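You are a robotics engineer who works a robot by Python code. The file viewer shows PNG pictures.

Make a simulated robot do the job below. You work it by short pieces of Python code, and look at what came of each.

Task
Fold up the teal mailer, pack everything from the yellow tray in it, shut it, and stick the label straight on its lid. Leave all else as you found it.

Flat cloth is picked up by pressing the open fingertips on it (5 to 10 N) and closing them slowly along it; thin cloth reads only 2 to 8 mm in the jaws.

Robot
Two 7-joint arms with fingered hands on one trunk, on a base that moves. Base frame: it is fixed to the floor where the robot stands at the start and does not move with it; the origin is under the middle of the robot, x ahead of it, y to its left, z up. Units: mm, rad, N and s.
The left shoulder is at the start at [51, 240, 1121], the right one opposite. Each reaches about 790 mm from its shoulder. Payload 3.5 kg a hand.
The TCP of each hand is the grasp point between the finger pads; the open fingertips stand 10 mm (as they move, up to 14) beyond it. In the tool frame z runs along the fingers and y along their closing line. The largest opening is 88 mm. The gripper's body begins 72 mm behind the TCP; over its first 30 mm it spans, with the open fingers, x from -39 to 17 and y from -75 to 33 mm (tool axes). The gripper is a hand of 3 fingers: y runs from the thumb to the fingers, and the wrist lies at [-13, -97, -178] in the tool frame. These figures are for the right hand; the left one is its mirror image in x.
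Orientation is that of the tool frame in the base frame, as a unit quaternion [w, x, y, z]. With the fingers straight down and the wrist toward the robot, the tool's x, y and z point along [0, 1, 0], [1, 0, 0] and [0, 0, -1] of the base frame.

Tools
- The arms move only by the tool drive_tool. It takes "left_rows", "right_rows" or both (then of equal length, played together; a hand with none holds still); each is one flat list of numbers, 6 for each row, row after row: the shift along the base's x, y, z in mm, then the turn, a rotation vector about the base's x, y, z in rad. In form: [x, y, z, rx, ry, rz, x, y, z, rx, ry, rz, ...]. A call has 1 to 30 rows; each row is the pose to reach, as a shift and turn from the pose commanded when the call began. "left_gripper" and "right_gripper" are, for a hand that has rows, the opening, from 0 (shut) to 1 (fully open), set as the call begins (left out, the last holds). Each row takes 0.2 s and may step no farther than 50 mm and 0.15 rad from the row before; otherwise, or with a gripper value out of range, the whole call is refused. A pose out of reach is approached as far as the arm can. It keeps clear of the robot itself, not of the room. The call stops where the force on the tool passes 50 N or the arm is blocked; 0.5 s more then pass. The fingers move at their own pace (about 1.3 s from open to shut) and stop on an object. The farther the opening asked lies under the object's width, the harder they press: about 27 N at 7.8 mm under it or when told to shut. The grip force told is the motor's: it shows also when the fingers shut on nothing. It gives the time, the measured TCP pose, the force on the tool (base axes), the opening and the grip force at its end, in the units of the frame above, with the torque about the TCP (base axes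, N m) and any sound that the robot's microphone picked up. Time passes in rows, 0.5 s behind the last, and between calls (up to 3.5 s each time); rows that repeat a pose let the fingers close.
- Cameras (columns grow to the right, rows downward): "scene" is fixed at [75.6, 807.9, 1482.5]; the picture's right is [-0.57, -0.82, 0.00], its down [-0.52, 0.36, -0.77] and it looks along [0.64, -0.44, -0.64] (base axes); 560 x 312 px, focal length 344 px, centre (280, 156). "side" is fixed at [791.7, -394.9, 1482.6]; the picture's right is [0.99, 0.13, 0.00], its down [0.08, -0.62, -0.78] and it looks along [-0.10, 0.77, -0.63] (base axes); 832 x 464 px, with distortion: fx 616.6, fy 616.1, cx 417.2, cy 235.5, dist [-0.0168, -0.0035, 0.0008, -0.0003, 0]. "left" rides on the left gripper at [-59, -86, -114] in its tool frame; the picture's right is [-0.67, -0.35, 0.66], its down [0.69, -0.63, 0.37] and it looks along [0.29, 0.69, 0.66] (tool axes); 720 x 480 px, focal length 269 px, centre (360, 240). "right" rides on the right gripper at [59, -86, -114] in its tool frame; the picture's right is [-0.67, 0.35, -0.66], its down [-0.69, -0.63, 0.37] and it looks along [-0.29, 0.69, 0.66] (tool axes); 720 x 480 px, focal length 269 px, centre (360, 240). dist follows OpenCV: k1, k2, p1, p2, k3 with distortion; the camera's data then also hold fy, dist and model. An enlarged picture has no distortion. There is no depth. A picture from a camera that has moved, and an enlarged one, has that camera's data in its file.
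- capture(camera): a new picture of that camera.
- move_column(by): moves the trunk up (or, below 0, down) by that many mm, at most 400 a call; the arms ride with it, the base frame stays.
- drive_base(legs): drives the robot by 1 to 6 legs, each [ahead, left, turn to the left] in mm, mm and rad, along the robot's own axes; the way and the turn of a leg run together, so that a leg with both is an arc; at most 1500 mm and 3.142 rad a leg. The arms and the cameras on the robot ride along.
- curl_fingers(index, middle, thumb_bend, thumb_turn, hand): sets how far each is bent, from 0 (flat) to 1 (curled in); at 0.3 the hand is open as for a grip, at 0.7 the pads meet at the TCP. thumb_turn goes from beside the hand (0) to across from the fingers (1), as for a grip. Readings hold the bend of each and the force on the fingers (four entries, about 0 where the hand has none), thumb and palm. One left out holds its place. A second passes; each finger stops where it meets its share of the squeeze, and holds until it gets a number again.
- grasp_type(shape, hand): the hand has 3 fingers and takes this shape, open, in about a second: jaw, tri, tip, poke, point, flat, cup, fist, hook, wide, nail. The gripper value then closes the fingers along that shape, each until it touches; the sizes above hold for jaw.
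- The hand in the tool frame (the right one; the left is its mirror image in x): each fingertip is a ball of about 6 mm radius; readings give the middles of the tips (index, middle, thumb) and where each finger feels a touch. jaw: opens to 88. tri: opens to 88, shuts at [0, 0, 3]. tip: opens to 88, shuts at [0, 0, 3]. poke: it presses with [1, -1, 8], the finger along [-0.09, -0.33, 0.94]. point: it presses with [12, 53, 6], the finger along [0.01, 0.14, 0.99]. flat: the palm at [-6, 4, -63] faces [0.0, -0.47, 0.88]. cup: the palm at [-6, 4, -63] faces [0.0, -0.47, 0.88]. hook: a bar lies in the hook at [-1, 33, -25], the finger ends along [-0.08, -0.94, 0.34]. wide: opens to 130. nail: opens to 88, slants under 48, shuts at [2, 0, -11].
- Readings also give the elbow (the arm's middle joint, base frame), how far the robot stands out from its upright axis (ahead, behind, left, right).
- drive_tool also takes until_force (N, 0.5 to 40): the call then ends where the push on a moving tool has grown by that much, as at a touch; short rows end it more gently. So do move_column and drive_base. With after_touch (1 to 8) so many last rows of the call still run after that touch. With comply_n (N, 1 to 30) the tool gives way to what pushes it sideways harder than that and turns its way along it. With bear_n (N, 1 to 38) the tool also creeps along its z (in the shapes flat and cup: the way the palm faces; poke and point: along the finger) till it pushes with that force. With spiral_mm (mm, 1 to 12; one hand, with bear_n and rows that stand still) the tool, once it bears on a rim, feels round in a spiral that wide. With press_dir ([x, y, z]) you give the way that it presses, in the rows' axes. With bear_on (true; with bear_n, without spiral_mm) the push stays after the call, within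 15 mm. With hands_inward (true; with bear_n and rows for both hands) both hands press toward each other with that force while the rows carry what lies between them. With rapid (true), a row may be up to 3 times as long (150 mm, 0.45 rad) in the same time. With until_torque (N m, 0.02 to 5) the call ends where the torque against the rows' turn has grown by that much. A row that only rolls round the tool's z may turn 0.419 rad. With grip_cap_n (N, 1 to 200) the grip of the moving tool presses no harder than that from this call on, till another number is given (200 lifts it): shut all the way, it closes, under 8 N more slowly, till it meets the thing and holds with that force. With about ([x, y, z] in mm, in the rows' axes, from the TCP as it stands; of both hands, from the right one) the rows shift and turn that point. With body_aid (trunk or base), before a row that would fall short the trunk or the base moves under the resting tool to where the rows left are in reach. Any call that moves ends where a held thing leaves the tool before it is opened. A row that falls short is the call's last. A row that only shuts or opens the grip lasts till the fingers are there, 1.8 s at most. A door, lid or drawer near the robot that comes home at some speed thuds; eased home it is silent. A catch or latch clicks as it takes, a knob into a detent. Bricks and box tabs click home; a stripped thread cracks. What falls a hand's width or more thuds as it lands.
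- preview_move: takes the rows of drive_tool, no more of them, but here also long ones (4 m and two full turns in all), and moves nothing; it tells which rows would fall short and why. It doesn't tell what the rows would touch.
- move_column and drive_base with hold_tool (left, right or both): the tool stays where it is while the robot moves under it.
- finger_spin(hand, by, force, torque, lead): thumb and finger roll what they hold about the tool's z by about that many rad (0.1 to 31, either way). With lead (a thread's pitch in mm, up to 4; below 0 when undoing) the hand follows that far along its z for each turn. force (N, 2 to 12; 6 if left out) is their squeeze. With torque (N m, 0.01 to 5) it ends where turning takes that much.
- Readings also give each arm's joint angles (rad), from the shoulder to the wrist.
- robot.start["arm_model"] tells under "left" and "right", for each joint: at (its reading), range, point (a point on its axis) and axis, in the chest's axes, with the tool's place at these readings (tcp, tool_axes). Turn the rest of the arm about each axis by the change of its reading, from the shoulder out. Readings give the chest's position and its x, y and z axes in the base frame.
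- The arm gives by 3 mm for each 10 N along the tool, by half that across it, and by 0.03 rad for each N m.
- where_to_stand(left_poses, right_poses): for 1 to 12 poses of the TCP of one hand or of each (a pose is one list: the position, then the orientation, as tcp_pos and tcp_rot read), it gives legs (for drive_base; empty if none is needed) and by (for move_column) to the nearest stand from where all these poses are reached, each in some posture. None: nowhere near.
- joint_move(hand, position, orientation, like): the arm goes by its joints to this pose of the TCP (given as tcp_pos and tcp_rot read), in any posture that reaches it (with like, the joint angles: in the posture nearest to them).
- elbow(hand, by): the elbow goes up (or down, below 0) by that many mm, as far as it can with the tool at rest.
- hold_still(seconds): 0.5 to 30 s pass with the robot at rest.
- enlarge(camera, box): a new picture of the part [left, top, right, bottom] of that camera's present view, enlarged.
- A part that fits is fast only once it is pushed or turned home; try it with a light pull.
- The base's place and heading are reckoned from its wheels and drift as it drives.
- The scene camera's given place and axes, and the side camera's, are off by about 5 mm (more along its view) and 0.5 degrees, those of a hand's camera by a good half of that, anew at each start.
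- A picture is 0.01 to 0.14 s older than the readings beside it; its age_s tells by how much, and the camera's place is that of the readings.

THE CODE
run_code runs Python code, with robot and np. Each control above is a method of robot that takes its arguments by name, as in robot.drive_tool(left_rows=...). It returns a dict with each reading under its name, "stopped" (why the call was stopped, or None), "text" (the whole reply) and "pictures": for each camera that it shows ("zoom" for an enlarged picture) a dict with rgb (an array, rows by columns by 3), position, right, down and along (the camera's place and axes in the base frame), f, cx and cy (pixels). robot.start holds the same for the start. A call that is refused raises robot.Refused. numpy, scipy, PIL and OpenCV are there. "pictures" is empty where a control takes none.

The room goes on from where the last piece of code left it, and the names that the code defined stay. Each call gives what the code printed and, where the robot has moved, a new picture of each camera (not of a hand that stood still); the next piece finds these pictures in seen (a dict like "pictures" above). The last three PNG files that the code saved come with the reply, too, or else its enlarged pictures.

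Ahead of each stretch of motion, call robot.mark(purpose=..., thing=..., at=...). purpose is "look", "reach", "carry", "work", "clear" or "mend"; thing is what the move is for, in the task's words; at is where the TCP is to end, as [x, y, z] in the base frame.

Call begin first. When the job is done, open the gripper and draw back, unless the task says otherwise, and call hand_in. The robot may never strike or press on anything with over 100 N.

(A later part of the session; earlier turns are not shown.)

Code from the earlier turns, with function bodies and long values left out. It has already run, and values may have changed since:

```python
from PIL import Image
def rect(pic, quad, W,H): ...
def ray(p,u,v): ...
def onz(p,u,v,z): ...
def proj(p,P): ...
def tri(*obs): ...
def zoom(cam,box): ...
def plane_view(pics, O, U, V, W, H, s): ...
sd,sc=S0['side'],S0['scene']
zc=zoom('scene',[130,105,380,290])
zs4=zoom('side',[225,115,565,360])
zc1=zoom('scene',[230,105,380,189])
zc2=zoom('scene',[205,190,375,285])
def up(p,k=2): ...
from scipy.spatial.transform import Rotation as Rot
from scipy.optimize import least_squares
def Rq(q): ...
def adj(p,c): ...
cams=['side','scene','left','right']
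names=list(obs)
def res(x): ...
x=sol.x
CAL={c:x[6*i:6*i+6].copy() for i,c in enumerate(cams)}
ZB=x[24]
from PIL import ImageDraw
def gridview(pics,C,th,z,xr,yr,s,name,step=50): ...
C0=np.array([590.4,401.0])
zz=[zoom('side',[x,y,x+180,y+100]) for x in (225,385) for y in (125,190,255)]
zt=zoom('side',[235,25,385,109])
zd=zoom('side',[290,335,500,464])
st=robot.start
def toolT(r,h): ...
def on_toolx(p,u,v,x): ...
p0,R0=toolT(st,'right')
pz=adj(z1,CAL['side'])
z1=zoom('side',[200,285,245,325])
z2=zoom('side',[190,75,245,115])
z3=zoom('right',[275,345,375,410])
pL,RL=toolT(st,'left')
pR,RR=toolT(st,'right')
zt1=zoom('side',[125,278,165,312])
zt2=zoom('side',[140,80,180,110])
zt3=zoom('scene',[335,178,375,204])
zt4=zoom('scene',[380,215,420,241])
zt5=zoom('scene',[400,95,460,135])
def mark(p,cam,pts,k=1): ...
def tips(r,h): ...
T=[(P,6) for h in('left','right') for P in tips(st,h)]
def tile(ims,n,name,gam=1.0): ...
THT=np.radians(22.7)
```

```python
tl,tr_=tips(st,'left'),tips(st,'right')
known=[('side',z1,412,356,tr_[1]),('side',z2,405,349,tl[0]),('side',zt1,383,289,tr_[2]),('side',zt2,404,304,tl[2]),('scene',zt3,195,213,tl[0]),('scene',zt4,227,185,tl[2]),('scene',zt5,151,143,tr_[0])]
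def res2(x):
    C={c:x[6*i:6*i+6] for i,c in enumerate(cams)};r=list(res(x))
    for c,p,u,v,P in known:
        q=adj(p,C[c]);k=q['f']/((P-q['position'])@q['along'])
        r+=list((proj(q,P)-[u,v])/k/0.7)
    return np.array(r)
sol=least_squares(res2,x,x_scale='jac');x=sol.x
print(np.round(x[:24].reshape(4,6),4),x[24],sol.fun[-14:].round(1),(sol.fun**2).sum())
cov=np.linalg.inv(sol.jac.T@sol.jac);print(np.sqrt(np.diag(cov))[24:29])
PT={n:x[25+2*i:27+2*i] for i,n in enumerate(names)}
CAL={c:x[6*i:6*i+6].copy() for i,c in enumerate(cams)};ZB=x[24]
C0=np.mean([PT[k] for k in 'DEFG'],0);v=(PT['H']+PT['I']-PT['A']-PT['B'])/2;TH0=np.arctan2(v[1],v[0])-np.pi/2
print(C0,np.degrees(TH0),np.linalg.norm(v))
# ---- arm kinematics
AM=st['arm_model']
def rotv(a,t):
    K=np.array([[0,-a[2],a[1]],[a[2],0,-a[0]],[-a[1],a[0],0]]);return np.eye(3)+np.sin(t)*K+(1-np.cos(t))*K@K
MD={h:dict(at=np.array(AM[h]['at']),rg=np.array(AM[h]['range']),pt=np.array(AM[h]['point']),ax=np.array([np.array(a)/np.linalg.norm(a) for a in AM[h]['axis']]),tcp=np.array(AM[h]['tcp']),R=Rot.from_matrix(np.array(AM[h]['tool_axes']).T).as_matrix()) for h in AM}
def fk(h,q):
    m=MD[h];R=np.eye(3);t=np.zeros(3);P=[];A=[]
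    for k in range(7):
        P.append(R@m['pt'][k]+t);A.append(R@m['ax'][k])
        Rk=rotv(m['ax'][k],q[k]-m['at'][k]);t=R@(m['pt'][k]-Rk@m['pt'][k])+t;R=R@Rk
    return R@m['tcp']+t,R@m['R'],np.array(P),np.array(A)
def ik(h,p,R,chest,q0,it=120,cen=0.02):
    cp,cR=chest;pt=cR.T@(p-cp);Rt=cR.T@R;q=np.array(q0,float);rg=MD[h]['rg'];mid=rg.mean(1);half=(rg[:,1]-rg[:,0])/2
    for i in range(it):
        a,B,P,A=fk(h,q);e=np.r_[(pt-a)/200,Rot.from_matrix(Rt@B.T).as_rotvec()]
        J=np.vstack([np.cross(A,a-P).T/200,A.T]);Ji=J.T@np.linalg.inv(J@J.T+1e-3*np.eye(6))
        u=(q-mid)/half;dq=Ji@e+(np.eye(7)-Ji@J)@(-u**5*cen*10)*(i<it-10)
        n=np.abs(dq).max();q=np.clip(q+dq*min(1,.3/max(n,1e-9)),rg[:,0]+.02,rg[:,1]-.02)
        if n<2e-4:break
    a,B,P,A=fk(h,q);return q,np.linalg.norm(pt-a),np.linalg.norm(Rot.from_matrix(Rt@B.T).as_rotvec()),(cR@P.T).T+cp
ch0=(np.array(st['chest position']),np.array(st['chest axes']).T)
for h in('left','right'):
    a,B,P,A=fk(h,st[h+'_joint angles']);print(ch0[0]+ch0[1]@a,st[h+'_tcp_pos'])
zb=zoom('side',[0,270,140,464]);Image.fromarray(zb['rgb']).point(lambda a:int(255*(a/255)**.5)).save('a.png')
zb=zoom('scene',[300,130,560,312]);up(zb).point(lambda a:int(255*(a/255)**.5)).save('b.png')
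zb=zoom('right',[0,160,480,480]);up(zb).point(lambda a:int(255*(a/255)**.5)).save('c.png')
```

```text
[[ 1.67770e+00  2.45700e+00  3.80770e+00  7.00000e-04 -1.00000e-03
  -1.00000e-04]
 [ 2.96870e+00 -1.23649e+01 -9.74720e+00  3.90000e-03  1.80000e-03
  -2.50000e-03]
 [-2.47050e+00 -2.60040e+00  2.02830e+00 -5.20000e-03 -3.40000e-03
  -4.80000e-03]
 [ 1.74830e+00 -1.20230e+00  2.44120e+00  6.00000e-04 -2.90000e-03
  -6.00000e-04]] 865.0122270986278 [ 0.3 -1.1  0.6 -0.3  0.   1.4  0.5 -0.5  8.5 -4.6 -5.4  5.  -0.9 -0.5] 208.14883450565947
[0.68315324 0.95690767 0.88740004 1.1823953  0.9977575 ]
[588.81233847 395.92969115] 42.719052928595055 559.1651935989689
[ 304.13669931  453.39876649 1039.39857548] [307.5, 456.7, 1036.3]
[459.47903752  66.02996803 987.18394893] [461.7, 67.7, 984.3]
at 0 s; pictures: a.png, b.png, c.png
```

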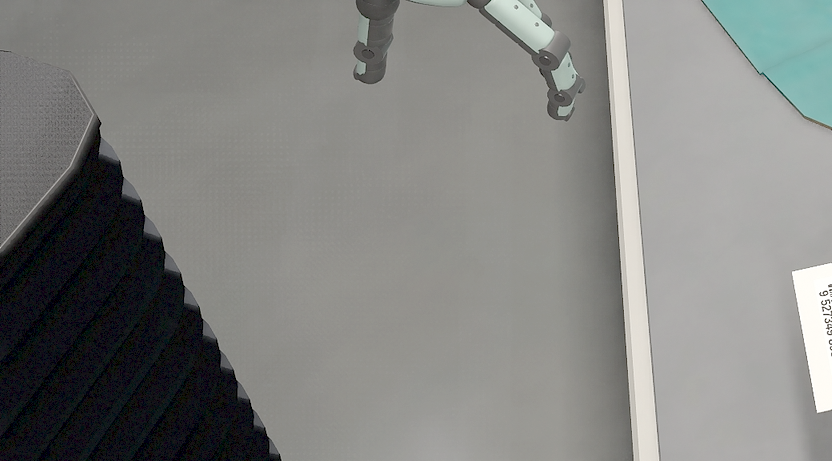

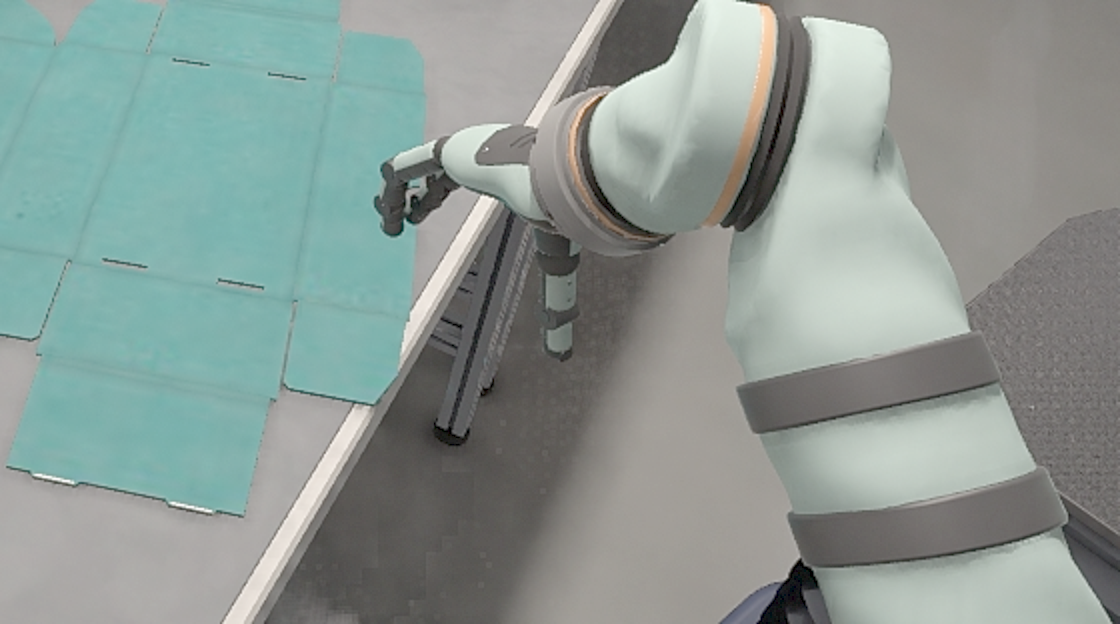

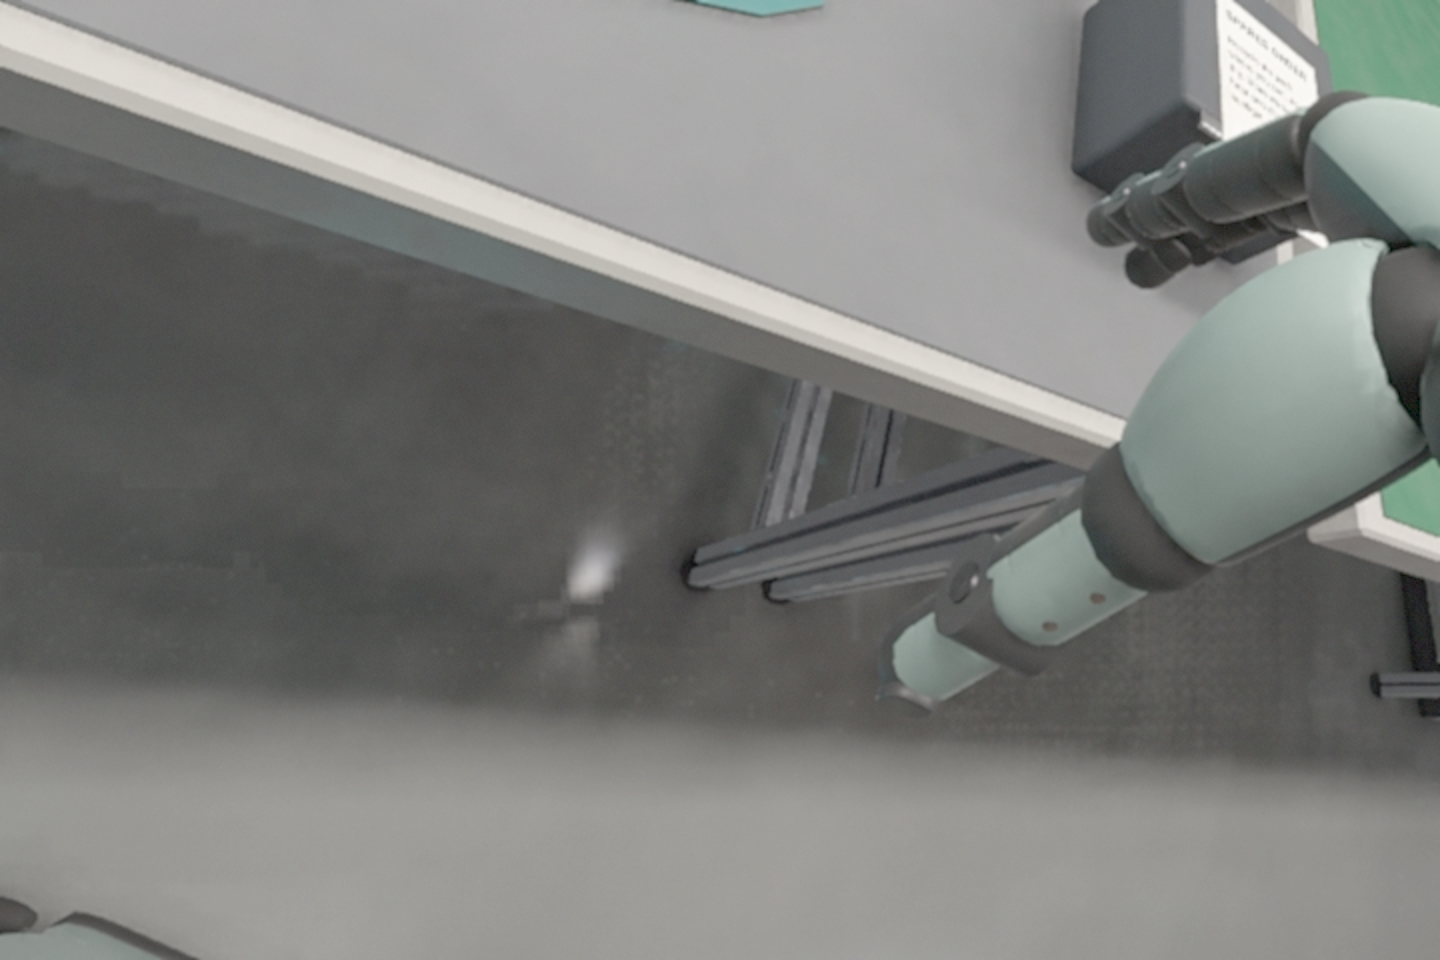

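```python
known[4]=('scene',zt3,195,213,tl[1])
sol=least_squares(res2,x,x_scale='jac');x=sol.x
np.set_printoptions(suppress=True,precision=4,linewidth=150)
print(np.round(x[:24].reshape(4,6),4),x[24],sol.fun[-14:].round(1),(sol.fun**2).sum())
PT={n:x[25+2*i:27+2*i] for i,n in enumerate(names)}
CAL={c:x[6*i:6*i+6].copy() for i,c in enumerate(cams)};ZB=x[24]
C0=np.mean([PT[k] for k in 'DEFG'],0);v=(PT['H']+PT['I']-PT['A']-PT['B'])/2;TH0=np.arctan2(v[1],v[0])-np.pi/2
print(C0,np.degrees(TH0),np.linalg.norm(v))
za=zoom('side',[0,270,140,464]);zb=zoom('scene',[440,160,560,312])
tile([up(za,1),up(zb,1)],2,'a.png',.5)
for zc_ in (500,600,700,800,900):
    print(zc_,[onz(za,u,v,zc_).round(0) for u,v in[(0,50),(35,52),(70,70),(101,122),(80,162),(0,252)]])
```

```text
[[-0.209   0.4325  3.2291  0.0036 -0.004  -0.0015]
 [ 4.9571  1.3684 -3.7386 -0.0017  0.0114 -0.005 ]
 [-4.6086  0.9638  2.481  -0.0031 -0.0015 -0.0042]
 [ 0.5202  0.2828  1.8743  0.0023 -0.0012  0.0018]] 862.3279471209192 [ 0.1 -1.4  0.   0.3 -0.3  0.9 -0.1 -0.1 -0.7 -0.1 -0.3  0.5  0.9 -0.6] 42.89583042135989
[588.7956 400.8887] 42.577025583028714 563.2257366313969
500 [array([-327.,  480.,  500.]), array([-291.,  482.,  500.]), array([-242.,  464.,  500.]), array([-170.,  406.,  500.]), array([-158.,  358.,  500.]), array([-162.,  257.,  500.])]
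600 [array([-213.,  391.,  600.]), array([-181.,  393.,  600.]), array([-137.,  377.,  600.]), array([-72., 324., 600.]), array([-62., 281., 600.]), array([-65., 190., 600.])]
700 [array([-99., 302., 700.]), array([-71., 304., 700.]), array([-32., 289., 700.]), array([ 26., 243., 700.]), array([ 35., 205., 700.]), array([ 32., 124., 700.])]
800 [array([ 15., 213., 800.]), array([ 39., 214., 800.]), array([ 74., 202., 800.]), array([123., 161., 800.]), array([132., 128., 800.]), array([129.,  58., 800.])]
900 [array([128., 124., 900.]), array([150., 125., 900.]), array([179., 114., 900.]), array([221.,  80., 900.]), array([228.,  52., 900.]), array([226.,  -9., 900.])]
at 0 s; pictures: a.png
```

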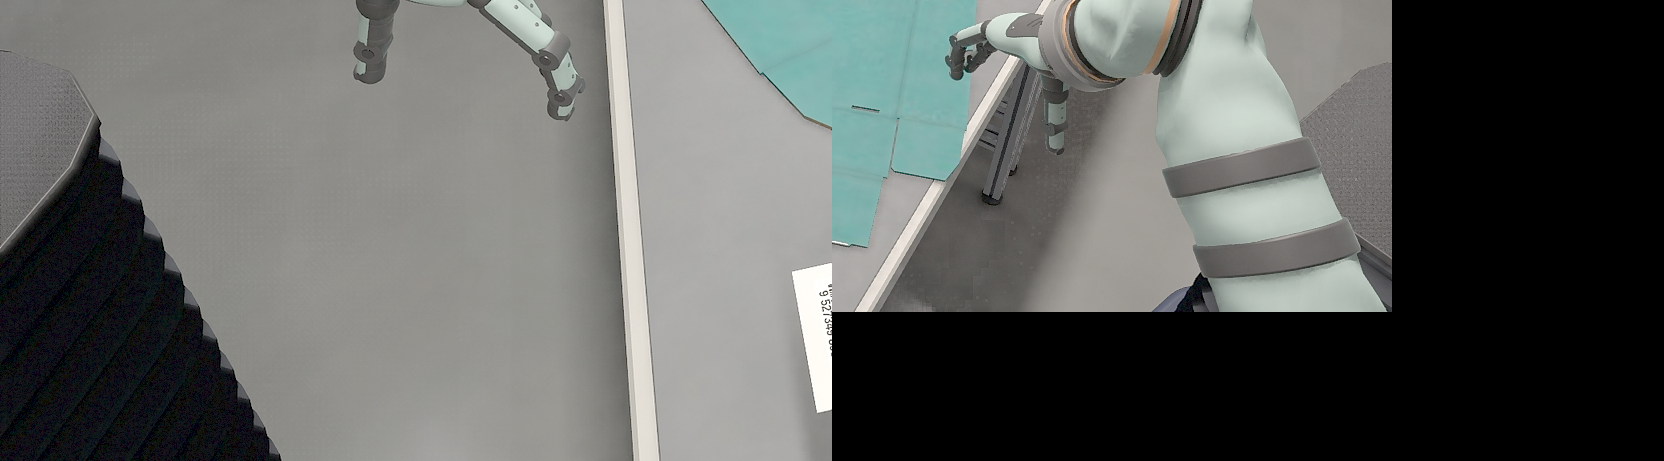

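```python
rad=np.radians
def Rz(a): return rotv([0,0,1],a)
def Rx(a): return rotv([1,0,0],a)
def Ry(a): return rotv([0,1,0],a)
RD=np.array([[0,1,0],[1,0,0],[0,0,-1.]]).T
def ori(yaw=0,pitch=0,roll=0):
    # yaw: heading of tool y; pitch>0: tool z swings toward that heading; roll about that heading
    return Rz(rad(yaw))@Rx(rad(roll))@Ry(-rad(pitch))@RD
THUMB=np.array([0,-50.3,1.5]);FING={'left':np.array([2,49.6,2.6]),'right':np.array([-2,49.6,2.6])}
def at(P,R,off): return (np.array(P,float)-R@off,R)
R3=ori(117,-70)
keysL={'L1':at([-135,70,-12],ori(-30,50),THUMB),'L2':at([-52,70,58],ori(-30,20),THUMB),
'L3':at([215,135,8],R3,FING['left']),'L3b':at([150,135,125],Ry(rad(25))@R3,FING['left']),'L3c':at([25,135,128],Ry(rad(-70))@R3,FING['left']),
'L3d':at([215,135,8],Ry(rad(-20))@R3,FING['left']),
'ear1':at([-90,170,55],ori(-60,0),np.zeros(3)),'ear2':at([92,172,50],ori(-90,25),np.zeros(3)),
'L6':at([-66,265,-12],ori(0,60),THUMB),'L6b':at([-40,110,150],ori(-20,40),THUMB),'L7':at([0,117,30],ori(-90,0),np.zeros(3))}
keysR={'drag0':at([170,-80,8],ori(40),np.zeros(3)),'A':at([40,-60,8],ori(20),np.zeros(3)),'B':at([-18,-50,8],ori(0),np.zeros(3))}
rng=np.random.default_rng(0)
def margin(h,q): rg=MD[h]['rg'];return np.minimum(q-rg[:,0],rg[:,1]-q)
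for D in(430,490):
  for dz in(0,120):
    ch=(np.array([-D+25,0,1121.8+dz-859.5]),ch0[1]);print('D',D,'dz',dz)
    for h,ks in(('left',keysL),('right',keysR)):
        q=np.array(st[h+'_joint angles'])
        for n,(p,R) in ks.items():
            q2,e1,e2,P=ik(h,p,R,ch,q,200);print(' ',n,q2.round(2),round(e1),round(e2,2),'elb',P[3].round(),'wr',P[5].round())
            if e1<3:q=q2
```

```text
D 430 dz 0
  L1 [-0.39  0.3  -0.6   2.49  0.06 -0.45  0.12] 23 0.05 elb [-515.  306.   -0.] wr [-272.  163.   54.]
  L2 [ 0.79  0.7  -0.72  2.48  0.9  -1.78  1.4 ] 0 0.0 elb [-165.  386.   77.] wr [-137.  134.  211.]
  L3 [ 1.61  0.96 -1.58  1.31  2.31 -0.9   2.76] 0 0.0 elb [-83. 383. 286.] wr [151. 237. 207.]
  L3b [ 1.88  0.94 -1.66  1.14  2.84 -1.61  2.98] 13 0.15 elb [-82. 359. 354.] wr [177. 237. 333.]
  L3c [-0.06  0.08 -0.06  2.49  0.88 -1.04  2.07] 36 0.08 elb [-410.  262.  -42.] wr [-172.  237.  117.]
  L3d [ 0.83 -0.05  0.37  1.61  1.03 -2.    2.65] 0 0.0 elb [-159.  198.   31.] wr [ 87. 237. 174.]
  ear1 [ 0.54  1.28 -0.37  2.49  1.68 -1.33  0.54] 13 0.04 elb [-256.  512.  181.] wr [-119.  265.  231.]
  ear2 [ 2.24  0.43  2.55  1.37 -1.29 -2.14  2.98] 166 1.47 elb [-73. 233. 412.] wr [101. 431. 297.]
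  L6 [-0.44  0.42 -0.14  2.42 -1.08 -0.33  1.52] 0 0.0 elb [-522.  351.   20.] wr [-245.  278.   37.]
  L6b [ 0.58  0.38 -0.31  2.49  0.75 -1.97  1.11] 72 0.21 elb [-211.  321.    7.] wr [-126.  168.  234.]
  L7 [ 1.03  1.06 -0.85  1.99  2.03 -1.31 -0.2 ] 0 0.0 elb [-150.  450.  186.] wr [ 13. 214. 208.]
  drag0 [ 1.84  0.82 -1.94  1.52 -1.77  0.48 -2.73] 0 0.0 elb [ -65. -336.  328.] wr [ 104. -152.  186.]
  A [ 1.83  0.88 -1.85  2.12 -2.7   1.13 -1.78] 0 0.0 elb [ -71. -352.  331.] wr [ -47. -105.  186.]
  B [ 2.11  0.62 -2.07  2.26 -2.68  1.36 -1.18] 0 0.0 elb [ -65. -259.  390.] wr [-115.  -63.  186.]
D 430 dz 120
  L1 [-0.38  0.34 -0.6   2.13  0.91  0.07 -0.96] 0 0.0 elb [-511.  318.  121.] wr [-274.  165.   68.]
  L2 [ 0.28  0.41 -0.61  2.28  0.45 -1.35  0.77] 0 0.0 elb [-304.  338.   97.] wr [-137.  134.  211.]
  L3 [ 1.17 -0.24  1.11  1.11  0.39 -1.93  2.25] 0 0.0 elb [-118.  136.  215.] wr [151. 237. 207.]
  L3b [ 1.92 -0.14  2.19  1.14 -0.62 -2.15  2.29] 0 0.0 elb [-70. 104. 397.] wr [177. 237. 333.]
  L3c [ 1.56 -0.38  2.55  2.39  2.2  -2.84  1.5 ] 192 0.53 elb [-118.   71.  275.] wr [-208.  327.  182.]
  L3d [ 1.56 -0.38  2.01  1.41  0.02 -1.55  1.33] 24 0.04 elb [-110.   75.  285.] wr [ 88. 254. 179.]
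  ear1 [ 2.46  0.45  2.55  2.49 -0.72 -1.01  2.98] 270 0.65 elb [-110.  224.  592.] wr [-168.  379.  357.]
  ear2 [ 1.84  0.42  2.55  1.01 -1.14 -2.29  2.98] 180 1.56 elb [-45. 264. 415.] wr [141. 446. 293.]
  L6 [-0.36  0.49 -0.33  1.99  0.92  0.62 -0.94] 0 0.0 elb [-498.  370.  136.] wr [-245.  278.   37.]
  L6b [ 0.12  0.33 -0.43  2.49  0.24 -1.21  0.68] 16 0.04 elb [-354.  323.   86.] wr [-171.  173.  249.]
  L7 [ 0.73  0.84 -0.76  1.82  1.78 -1.33 -0.39] 0 0.0 elb [-185.  422.  211.] wr [ 13. 214. 208.]
  drag0 [ 1.69  0.61 -2.12  1.3  -1.97  0.2  -2.37] 0 0.0 elb [ -48. -294.  383.] wr [ 104. -152.  186.]
  A [ 1.66  0.68 -2.03  1.91 -2.84  1.03 -1.51] 20 0.14 elb [ -53. -315.  382.] wr [ -48. -104.  187.]
  B [ 1.97  0.3  -2.34  2.03 -2.84  1.24 -0.81] 5 0.03 elb [ -50. -184.  438.] wr [-115.  -63.  186.]
D 490 dz 0
  L1 [-0.12  0.35 -0.54  2.44  0.03 -0.58  0.39] 0 0.0 elb [-492.  326.  -25.] wr [-274.  165.   68.]
  L2 [ 0.83  0.68 -0.65  2.28  0.9  -1.61  1.22] 0 0.0 elb [-213.  380.   83.] wr [-137.  134.  211.]
  L3 [ 1.6  -0.08  1.51  0.83 -0.01 -1.91  2.26] 0 0.0 elb [-122.  148.  207.] wr [151. 237. 207.]
  L3b [ 1.94  0.19  2.14  0.47 -0.53 -2.32  2.84] 0 0.0 elb [-108.  195.  318.] wr [176. 237. 333.]
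  L3c [ 2.16 -0.38  2.55  2.46  1.36 -2.64  1.17] 119 0.29 elb [-184.   26.  303.] wr [-184.  288.  186.]
  L3d [ 1.56 -0.33  1.59  1.3   0.1  -1.76  1.81] 0 0.0 elb [-158.   86.  178.] wr [ 87. 237. 174.]
  ear1 [ 0.73  1.24 -0.52  2.31  1.73 -1.3   0.42] 0 0.0 elb [-281.  499.  186.] wr [-127.  260.  233.]
  ear2 [ 0.97  0.54 -0.06  1.09  2.28 -2.01 -0.59] 0 0.0 elb [-175.  345.  106.] wr [105. 335. 170.]
  L6 [-0.24  0.12  0.03  2.3   0.2  -0.24  0.06] 0 0.0 elb [-524.  274.  -28.] wr [-245.  278.   37.]
  L6b [ 0.69  0.52 -0.32  2.48  0.73 -1.72  1.11] 0 0.0 elb [-239.  354.   43.] wr [-178.  174.  257.]
  L7 [ 1.01  0.86 -0.68  1.72  2.07 -1.56 -0.25] 0 0.0 elb [-190.  410.  151.] wr [ 13. 214. 208.]
  drag0 [ 1.68  0.7  -1.67  1.15 -1.58  0.67 -2.98] 8 0.25 elb [-113. -316.  277.] wr [ 105. -152.  186.]
  A [ 1.84  0.84 -1.86  1.88 -2.52  0.95 -1.9 ] 0 0.0 elb [-127. -340.  331.] wr [ -47. -105.  186.]
  B [ 2.03  0.68 -2.02  2.06 -2.6   1.26 -1.38] 0 0.0 elb [-121. -281.  372.] wr [-115.  -63.  186.]
D 490 dz 120
  L1 [-0.22  0.26 -0.51  2.04  0.39 -0.06 -0.32] 0 0.0 elb [-524.  302.   97.] wr [-274.  165.   68.]
  L2 [ 0.46  0.46 -0.6   2.09  0.53 -1.26  0.79] 0 0.0 elb [-309.  344.  116.] wr [-137.  134.  211.]
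  L3 [ 1.33  0.09  1.03  0.42  0.3  -1.51  2.2 ] 0 0.0 elb [-128.  214.  273.] wr [151. 237. 207.]
  L3b [ 1.71  0.12  1.92  0.46 -0.4  -2.12  2.65] 0 0.0 elb [-106.  196.  365.] wr [176. 237. 333.]
  L3c [ 1.79 -0.38  2.55  2.17  1.49 -2.57  0.96] 121 0.27 elb [-169.   53.  331.] wr [-165.  302.  188.]
  L3d [ 0.91 -0.01  0.46  1.03  0.8  -1.41  2.14] 0 0.0 elb [-199.  207.  168.] wr [ 87. 237. 174.]
  ear1 [ 0.43  0.97 -0.51  2.16  1.42 -1.27  0.19] 0 0.0 elb [-323.  469.  207.] wr [-127.  260.  233.]
  ear2 [ 0.94  0.36  0.12  0.77  2.01 -2.02 -0.94] 0 0.0 elb [-180.  303.  199.] wr [105. 335. 170.]
  L6 [-0.21 -0.22  0.25  1.89  2.13 -0.48 -1.97] 0 0.0 elb [-510.  180.   91.] wr [-245.  278.   37.]
  L6b [ 1.35  1.12 -1.62  2.39  2.42  1.45 -1.72] 0 0.0 elb [-188.  441.  361.] wr [-178.  174.  257.]
  L7 [ 0.84  0.73 -0.72  1.55  1.86 -1.41 -0.51] 0 0.0 elb [-215.  390.  211.] wr [ 13. 214. 208.]
  drag0 [ 1.43  0.52 -1.6   0.87 -1.57  0.55 -2.98] 13 0.4 elb [-118. -284.  309.] wr [ 106. -152.  187.]
  A [ 1.54  0.69 -1.84  1.69 -2.8   0.91 -1.81] 0 0.0 elb [-119. -328.  352.] wr [ -47. -105.  186.]
  B [ 1.81  0.47 -2.17  1.86 -2.83  1.2  -1.16] 0 0.0 elb [-103. -245.  407.] wr [-115.  -63.  186.]
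at 0 s; pictures: none, as the robot has not moved
```

```python
def cal(p,c): return adj(p,CAL[c])
# skeleton for the right hand (mirror x for left), jaw open
def hand_caps(h,tipsT=None):
    sx=1 if h=='right' else -1
    if tipsT is None: tipsT=[[5*sx,49.3,2.2],[-9.2*sx,49.7,2.9],[0,-50.3,1.4]]
    caps=[]
    for k,(m,L) in enumerate([([10*sx,25,-58],(36,21,13)),([-15*sx,26,-59],(38,22,13.5))]):
        m=np.array(m,float);t=np.array(tipsT[k],float);d=t-m;r=np.linalg.norm(d)
        best=None
        for a in np.linspace(0,1.9,96):
            pts=np.cumsum([[0,0],[L[0],0],[L[1]*np.cos(a),L[1]*np.sin(a)],[L[2]*np.cos(1.75*a),L[2]*np.sin(1.75*a)]],0)
            e=abs(np.linalg.norm(pts[-1])-r)
            if best is None or e<best[0]:best=(e,pts)
        pts=best[1];an=np.arctan2(pts[-1,1],pts[-1,0]);u=d/r;w=np.cross([1,0,0],u);w/=np.linalg.norm(w)
        J=[m+(p[0]*np.cos(an)+p[1]*np.sin(an))*u+(-p[0]*np.sin(an)+p[1]*np.cos(an))*w for p in pts];J[-1]=t
        caps+=[('f%d'%k,J[0],J[1],7.5),('f%d'%k,J[1],J[2],7),('tip%d'%k,J[2],J[3],6.3)]
    c=np.array([3*sx,-27,-76.]);t=np.array(tipsT[2],float);d=t-c;r=np.linalg.norm(d);u=d/r;w=np.cross([1,0,0],u);w/=np.linalg.norm(w)
    bul=np.sqrt(max(82.5**2-r*r,4))*0.42
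    m1=c+d*.48+w*bul*.9;m2=c+d*.81+w*bul*.7
    caps+=[('thenar',c,c+(m1-c)*.6,13),('thumb',m1,m2,8),('thumb',c,m1,9),('ttip',m2,t,7.2)]
    for xx in(6,-12): caps.append(('palm',np.array([xx*sx,16,-68.]),np.array([(xx-4)*sx,-30,-97.]),13))
    ax=np.array([0,.6,.8]);wr=np.array([-12.6*sx,-97,-178.])
    for a in np.linspace(0,2*np.pi,10,endpoint=False):
        o=(np.array([1,0,0])*np.cos(a)+np.array([0,.8,-.6])*np.sin(a))*27
        caps.append(('flange',wr+ax*82+o,wr+ax*45+o,9))
    caps.append(('wrist',wr+ax*10,wr-ax*10,50))
    caps.append(('cam',np.array([62*sx,-94,-122.]),np.array([66*sx,-104,-131.]),19))
    return caps
def world_caps(h,p,R,tipsT=None): return [(n,p+R@a,p+R@b,r) for n,a,b,r in hand_caps(h,tipsT)]
def draw_caps(q,caps,k=2):
    im=up(q,k);d=ImageDraw.Draw(im)
    for n,a,b,r in caps:
        ua,ub=proj(q,a)*k,proj(q,b)*k;d.line([*ua,*ub],fill=(255,0,0))
        for P,u in((a,ua),(b,ub)):
            rr=r*q['f']*k/((P-q['position'])@q['along']);d.ellipse([u[0]-rr,u[1]-rr,u[0]+rr,u[1]+rr],outline=(255,255,0))
    return im
za=zoom('side',[70,0,270,115]);zb=zoom('side',[40,150,280,330]);zc_=zoom('scene',[330,120,480,240])
draw_caps(cal(za,'side'),world_caps('left',pL,RL)).save('a.png')
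draw_caps(cal(zb,'side'),world_caps('right',pR,RR)).save('b.png')
draw_caps(cal(zc_,'scene'),world_caps('left',pL,RL),3).save('c.png')
```

```text
at 0 s; pictures: a.png, b.png, c.png
```

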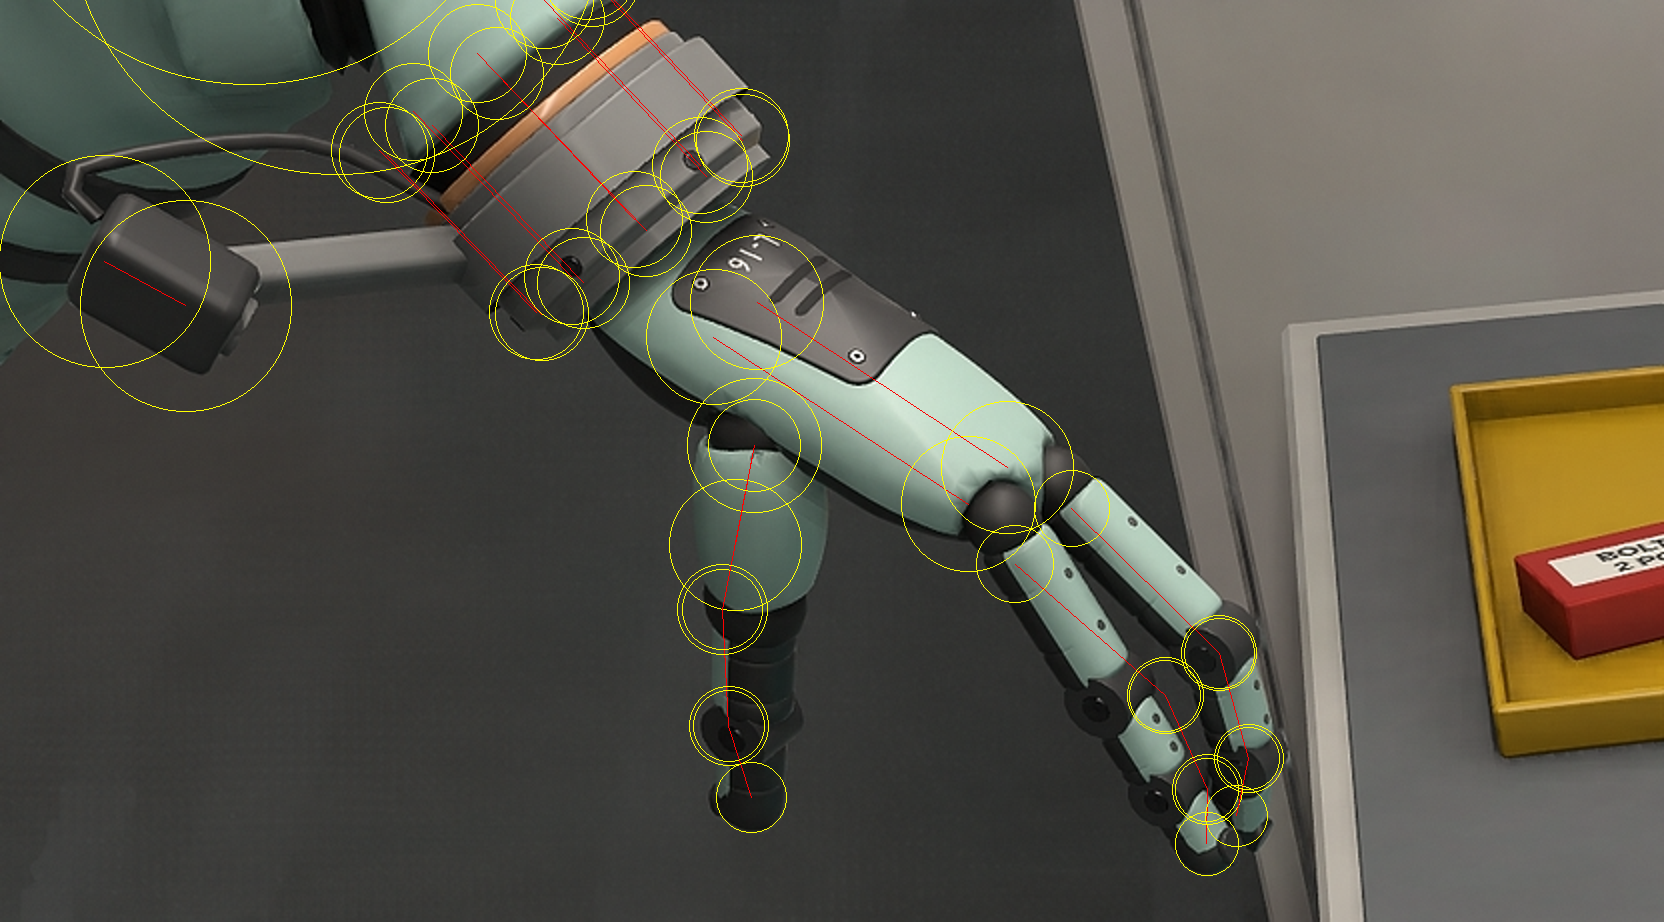

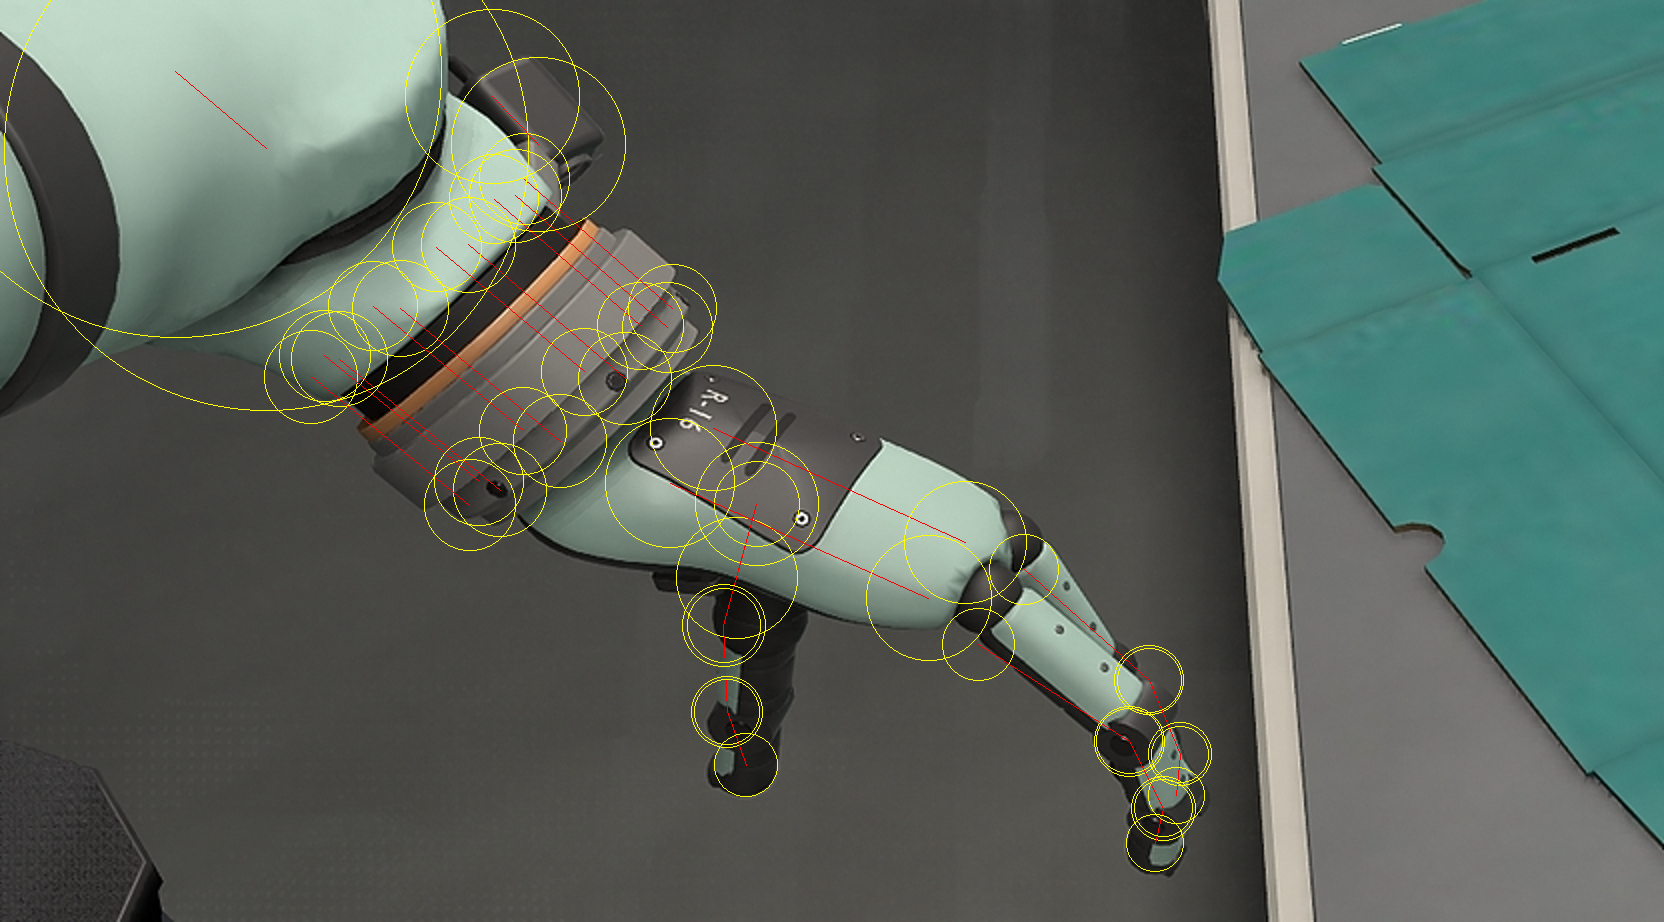

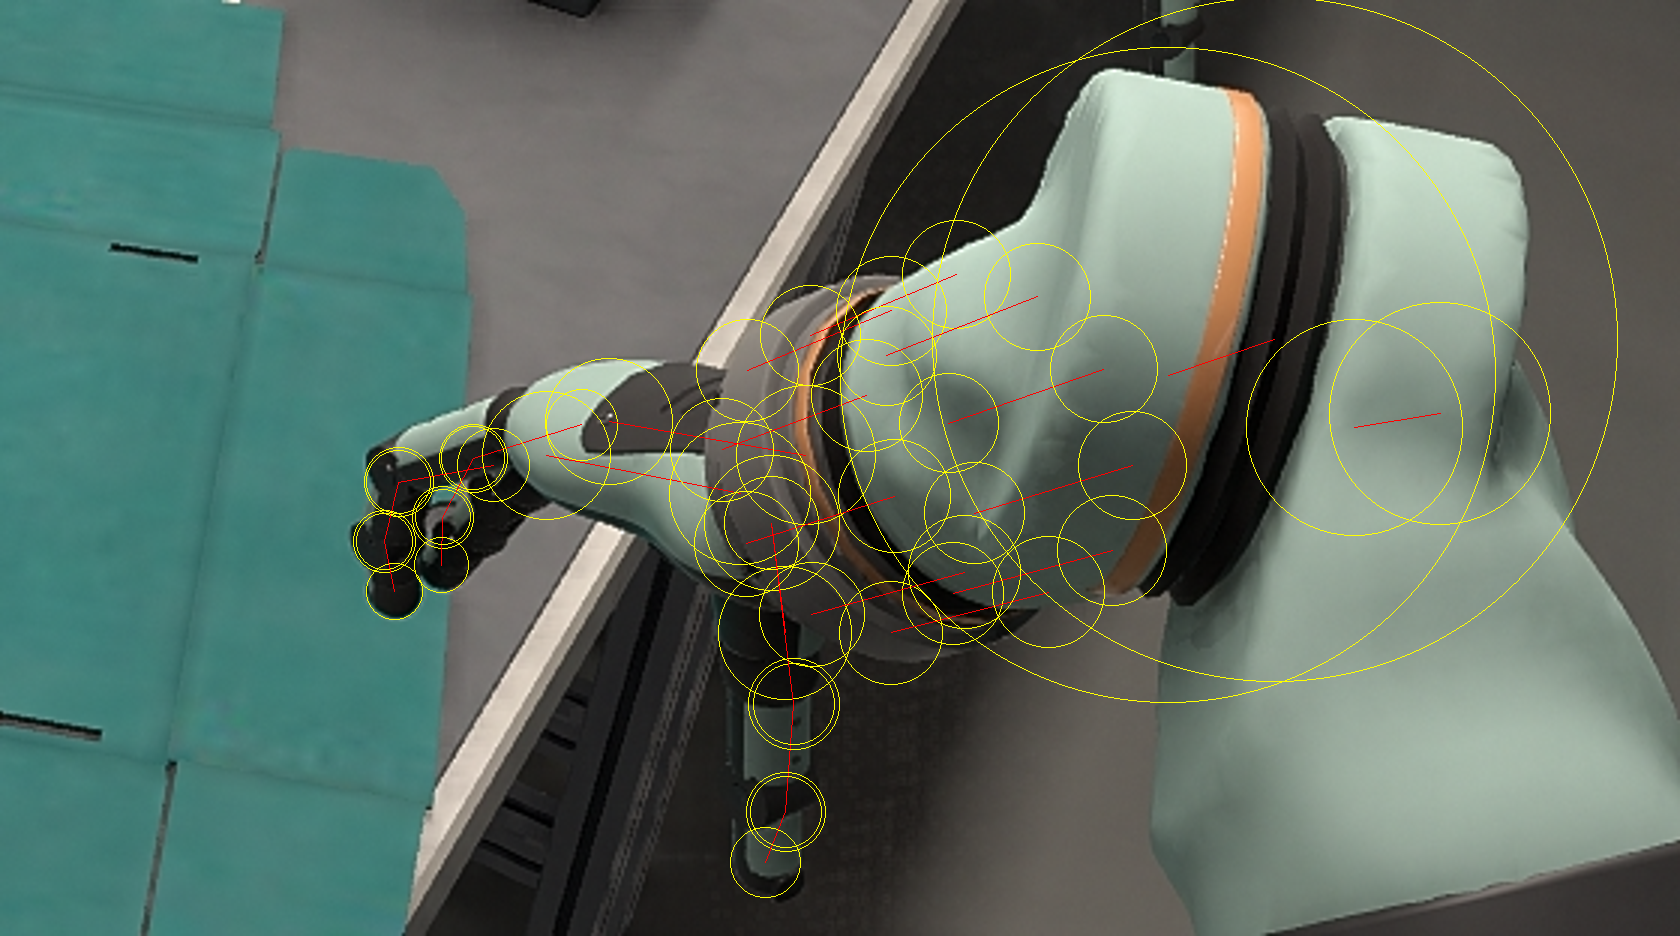

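```python
import inspect
def hand_caps(h,tipsT=None):
    sx=1 if h=='right' else -1
    if tipsT is None: tipsT=[[5*sx,49.3,2.2],[-9.2*sx,49.7,2.9],[0,-50.3,1.4]]
    caps=[]
    for k,(m,L) in enumerate([([9*sx,24,-68],(38.5,22,15)),([-15*sx,27,-70],(43,25,16))]):
        m=np.array(m,float);t=np.array(tipsT[k],float);d=t-m;r=np.linalg.norm(d)
        a=np.linspace(0,1.9,96);ex=L[0]+L[1]*np.cos(a)+L[2]*np.cos(1.7*a);ey=L[1]*np.sin(a)+L[2]*np.sin(1.7*a)
        a=a[np.argmin(abs(np.hypot(ex,ey)-r))]
        pts=np.cumsum([[0,0],[L[0],0],[L[1]*np.cos(a),L[1]*np.sin(a)],[L[2]*np.cos(1.7*a),L[2]*np.sin(1.7*a)]],0)
        an=np.arctan2(pts[-1,1],pts[-1,0]);u=d/r;w=np.cross([1,0,0],u);w/=np.linalg.norm(w)
        J=[m+(p[0]*np.cos(an)+p[1]*np.sin(an))*u+(-p[0]*np.sin(an)+p[1]*np.cos(an))*w for p in pts];J[-1]=t
        caps+=[('prox%d'%k,J[0],J[1],7.8),('mid%d'%k,J[1],J[2],7.2),('tip%d'%k,J[2],J[3],6.2)]
    c=np.array([3*sx,-26,-76.]);t=np.array(tipsT[2],float);d=t-c;r=np.linalg.norm(d);u=d/r;w=-np.cross([1,0,0],u);w/=np.linalg.norm(w)
    w=-w if w[1]>0 else w
    bul=np.sqrt(max(81.6**2-r*r,1))*0.42
    m1=c+d*.48+w*bul*.9;m2=c+d*.81+w*bul*.7
    caps+=[('thenar',c,c+(m1-c)*.6,13),('thumb',m1,m2,8),('thumb',c,m1,9),('ttip',m2,t,7.2)]
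    for xx in(6,-12): caps.append(('palm',np.array([xx*sx,17,-73.]),np.array([(xx-4)*sx,-30,-99.]),12.5))
    ax=np.array([0,.6,.8]);wr=np.array([-12.6*sx,-97,-178.])
    for a in np.linspace(0,2*np.pi,10,endpoint=False):
        o=(np.array([1,0,0])*np.cos(a)+np.array([0,.8,-.6])*np.sin(a))*27
        caps.append(('flange',wr+ax*80+o,wr+ax*45+o,9))
    caps.append(('wrist',wr+ax*10,wr-ax*10,52))
    caps.append(('cam',np.array([62*sx,-94,-122.]),np.array([66*sx,-104,-131.]),19))
    return caps
# ---- box model (box frame: X back, Y left, Z up from the table)
TK=2.8;HM=TK/2
def Hx(y,s,a): # hinge along X at Y=y, s=side sign
    R=Rx(s*rad(a));c=np.array([0,y,HM]);T=np.eye(4);T[:3,:3]=R;T[:3,3]=c-R@c;return T
def Hy(x,s,a):
    R=Ry(-s*rad(a));c=np.array([x,0,HM]);T=np.eye(4);T[:3,:3]=R;T[:3,3]=c-R@c;return T
def rect_(x0,x1,y0,y1): return [(x0,y0),(x1,y0),(x1,y1),(x0,y1)]
def box_T(a):
    g=lambda k:a.get(k,0);T={'floor':np.eye(4)}
    T['front']=Hy(-77,-1,g('front'));T['back']=Hy(77,1,g('back'));T['lid']=T['back']@Hy(155,1,g('lid'));T['tuck']=T['lid']@Hy(305,1,g('tuck'))
    for n,s in(('L',1),('R',-1)):
        T['eF'+n]=T['front']@Hx(s*117.3,s,g('eF'+n));T['eB'+n]=T['back']@Hx(s*117.3,s,g('eB'+n));T['dust'+n]=T['lid']@Hx(s*110,s,g('dust'+n))
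        T['out'+n]=Hx(s*120.3,s,g('out'+n));T['br'+n]=T['out'+n]@Hx(s*199.5,s,g('br'+n));T['in'+n]=T['br'+n]@Hx(s*205.7,s,g('in'+n))
    return T
FLAT={'floor':rect_(-77,77,-120.3,120.3),'front':rect_(-155,-77,-118,118),'back':rect_(77,155,-118,118),'lid':rect_(155,305,-110,110),
 'tuck':[(305,-105),(360,-105),(373,-99),(378,-86),(378,86),(373,99),(360,105),(305,105)]}
for n,s in(('L',1),('R',-1)):
    e=[(80,117.3),(152.5,117.3),(149.5,166),(137,190.3),(84,190.3),(80,186)]
    FLAT['eF'+n]=[(-x,s*y) for x,y in e];FLAT['eB'+n]=[(x,s*y) for x,y in e]
    FLAT['dust'+n]=[(x,s*y) for x,y in[(157.5,110),(298,110),(274,178.3),(221,178.3),(197,163),(176,146),(164,130),(158.5,118)]]
    FLAT['out'+n]=[(x,s*y) for x,y in rect_(-78.3,78.3,120.3,199.5)];FLAT['br'+n]=[(x,s*y) for x,y in rect_(-74,74,199.5,205.7)]
    FLAT['in'+n]=[(x,s*y) for x,y in[(-74,205.7),(74,205.7),(71.3,282),(-71.3,282)]]
def box_polys(a,W=np.eye(4)):
    T=box_T(a);return {k:((W@T[k])@np.array([[x,y,HM,1] for x,y in FLAT[k]]).T).T[:,:3] for k in FLAT}
def bpt(a,k,x,y,z=HM): return (box_T(a)[k]@[x,y,z,1])[:3]
def frame(c,th,z):
    W=np.eye(4);W[:3,:3]=Rz(th);W[:3,3]=[c[0],c[1],z];return W
def pd(P,poly):
    n=np.cross(poly[1]-poly[0],poly[2]-poly[1]);n/=np.linalg.norm(n);A=poly;B=np.roll(poly,-1,0);E=B-A
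    D=P[:,None]-A[None];sg=(np.cross(E[None],D)@n);ins=(sg>=0).all(1)|(sg<=0).all(1)
    t=np.clip((D*E).sum(2)/(E*E).sum(1),0,1);de=np.linalg.norm(D-t[...,None]*E,axis=2).min(1)
    return np.where(ins,np.abs((P-A[0])@n),de)
def clear(h,p,R,polys,tipsT=None,thr=8,edge=None):
    caps=world_caps(h,p,R,tipsT);t=np.linspace(0,1,7)[:,None]
    P=np.vstack([a+(b-a)*t for n,a,b,r in caps]);rr=np.repeat([c[3] for c in caps],7);nm=np.repeat([c[0] for c in caps],7);out={}
    ds={k:pd(P,poly)-rr-HM for k,poly in polys.items()}
    if edge is not None: ds['table']=np.where(P[:,2]>0,np.hypot(np.maximum(edge-P[:,0],0),P[:,2]),edge-P[:,0])-rr
    for k,d in ds.items():
        for n in set(nm[d<thr]): out[k+':'+n]=round(float(d[nm==n].min()),1)
    return dict(sorted(out.items(),key=lambda kv:kv[1]))
def draw_box(q,polys,k=2,im=None,col=(255,0,0)):
    if im is None: im=up(q,k)
    d=ImageDraw.Draw(im)
    for n,P in polys.items():
        if ((P-q['position'])@q['along']).min()<5: continue
        u=proj(q,P)*k;d.line([tuple(a) for a in u]+[tuple(u[0])],fill=col)
    return im
ZT=ZB-TK
W0=frame(C0,TH0,ZT)
draw_box(cal(zs4,'side'),box_polys({},W0)).save('a.png')
ze=zoom('side',[200,200,300,460])
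gridview([cal(p,'side') for p in [sd,ze,zs4]+zz],C0,THT,ZT,[-230,-130],[-420,400],2,'b.png',step=20)
gridview([cal(p,'scene') for p in [sc,zc,zc1,zc2]],C0,THT,ZT,[-230,-130],[-420,400],2,'c.png',step=20)
```

```text
at 0 s; pictures: a.png, b.png, c.png
```

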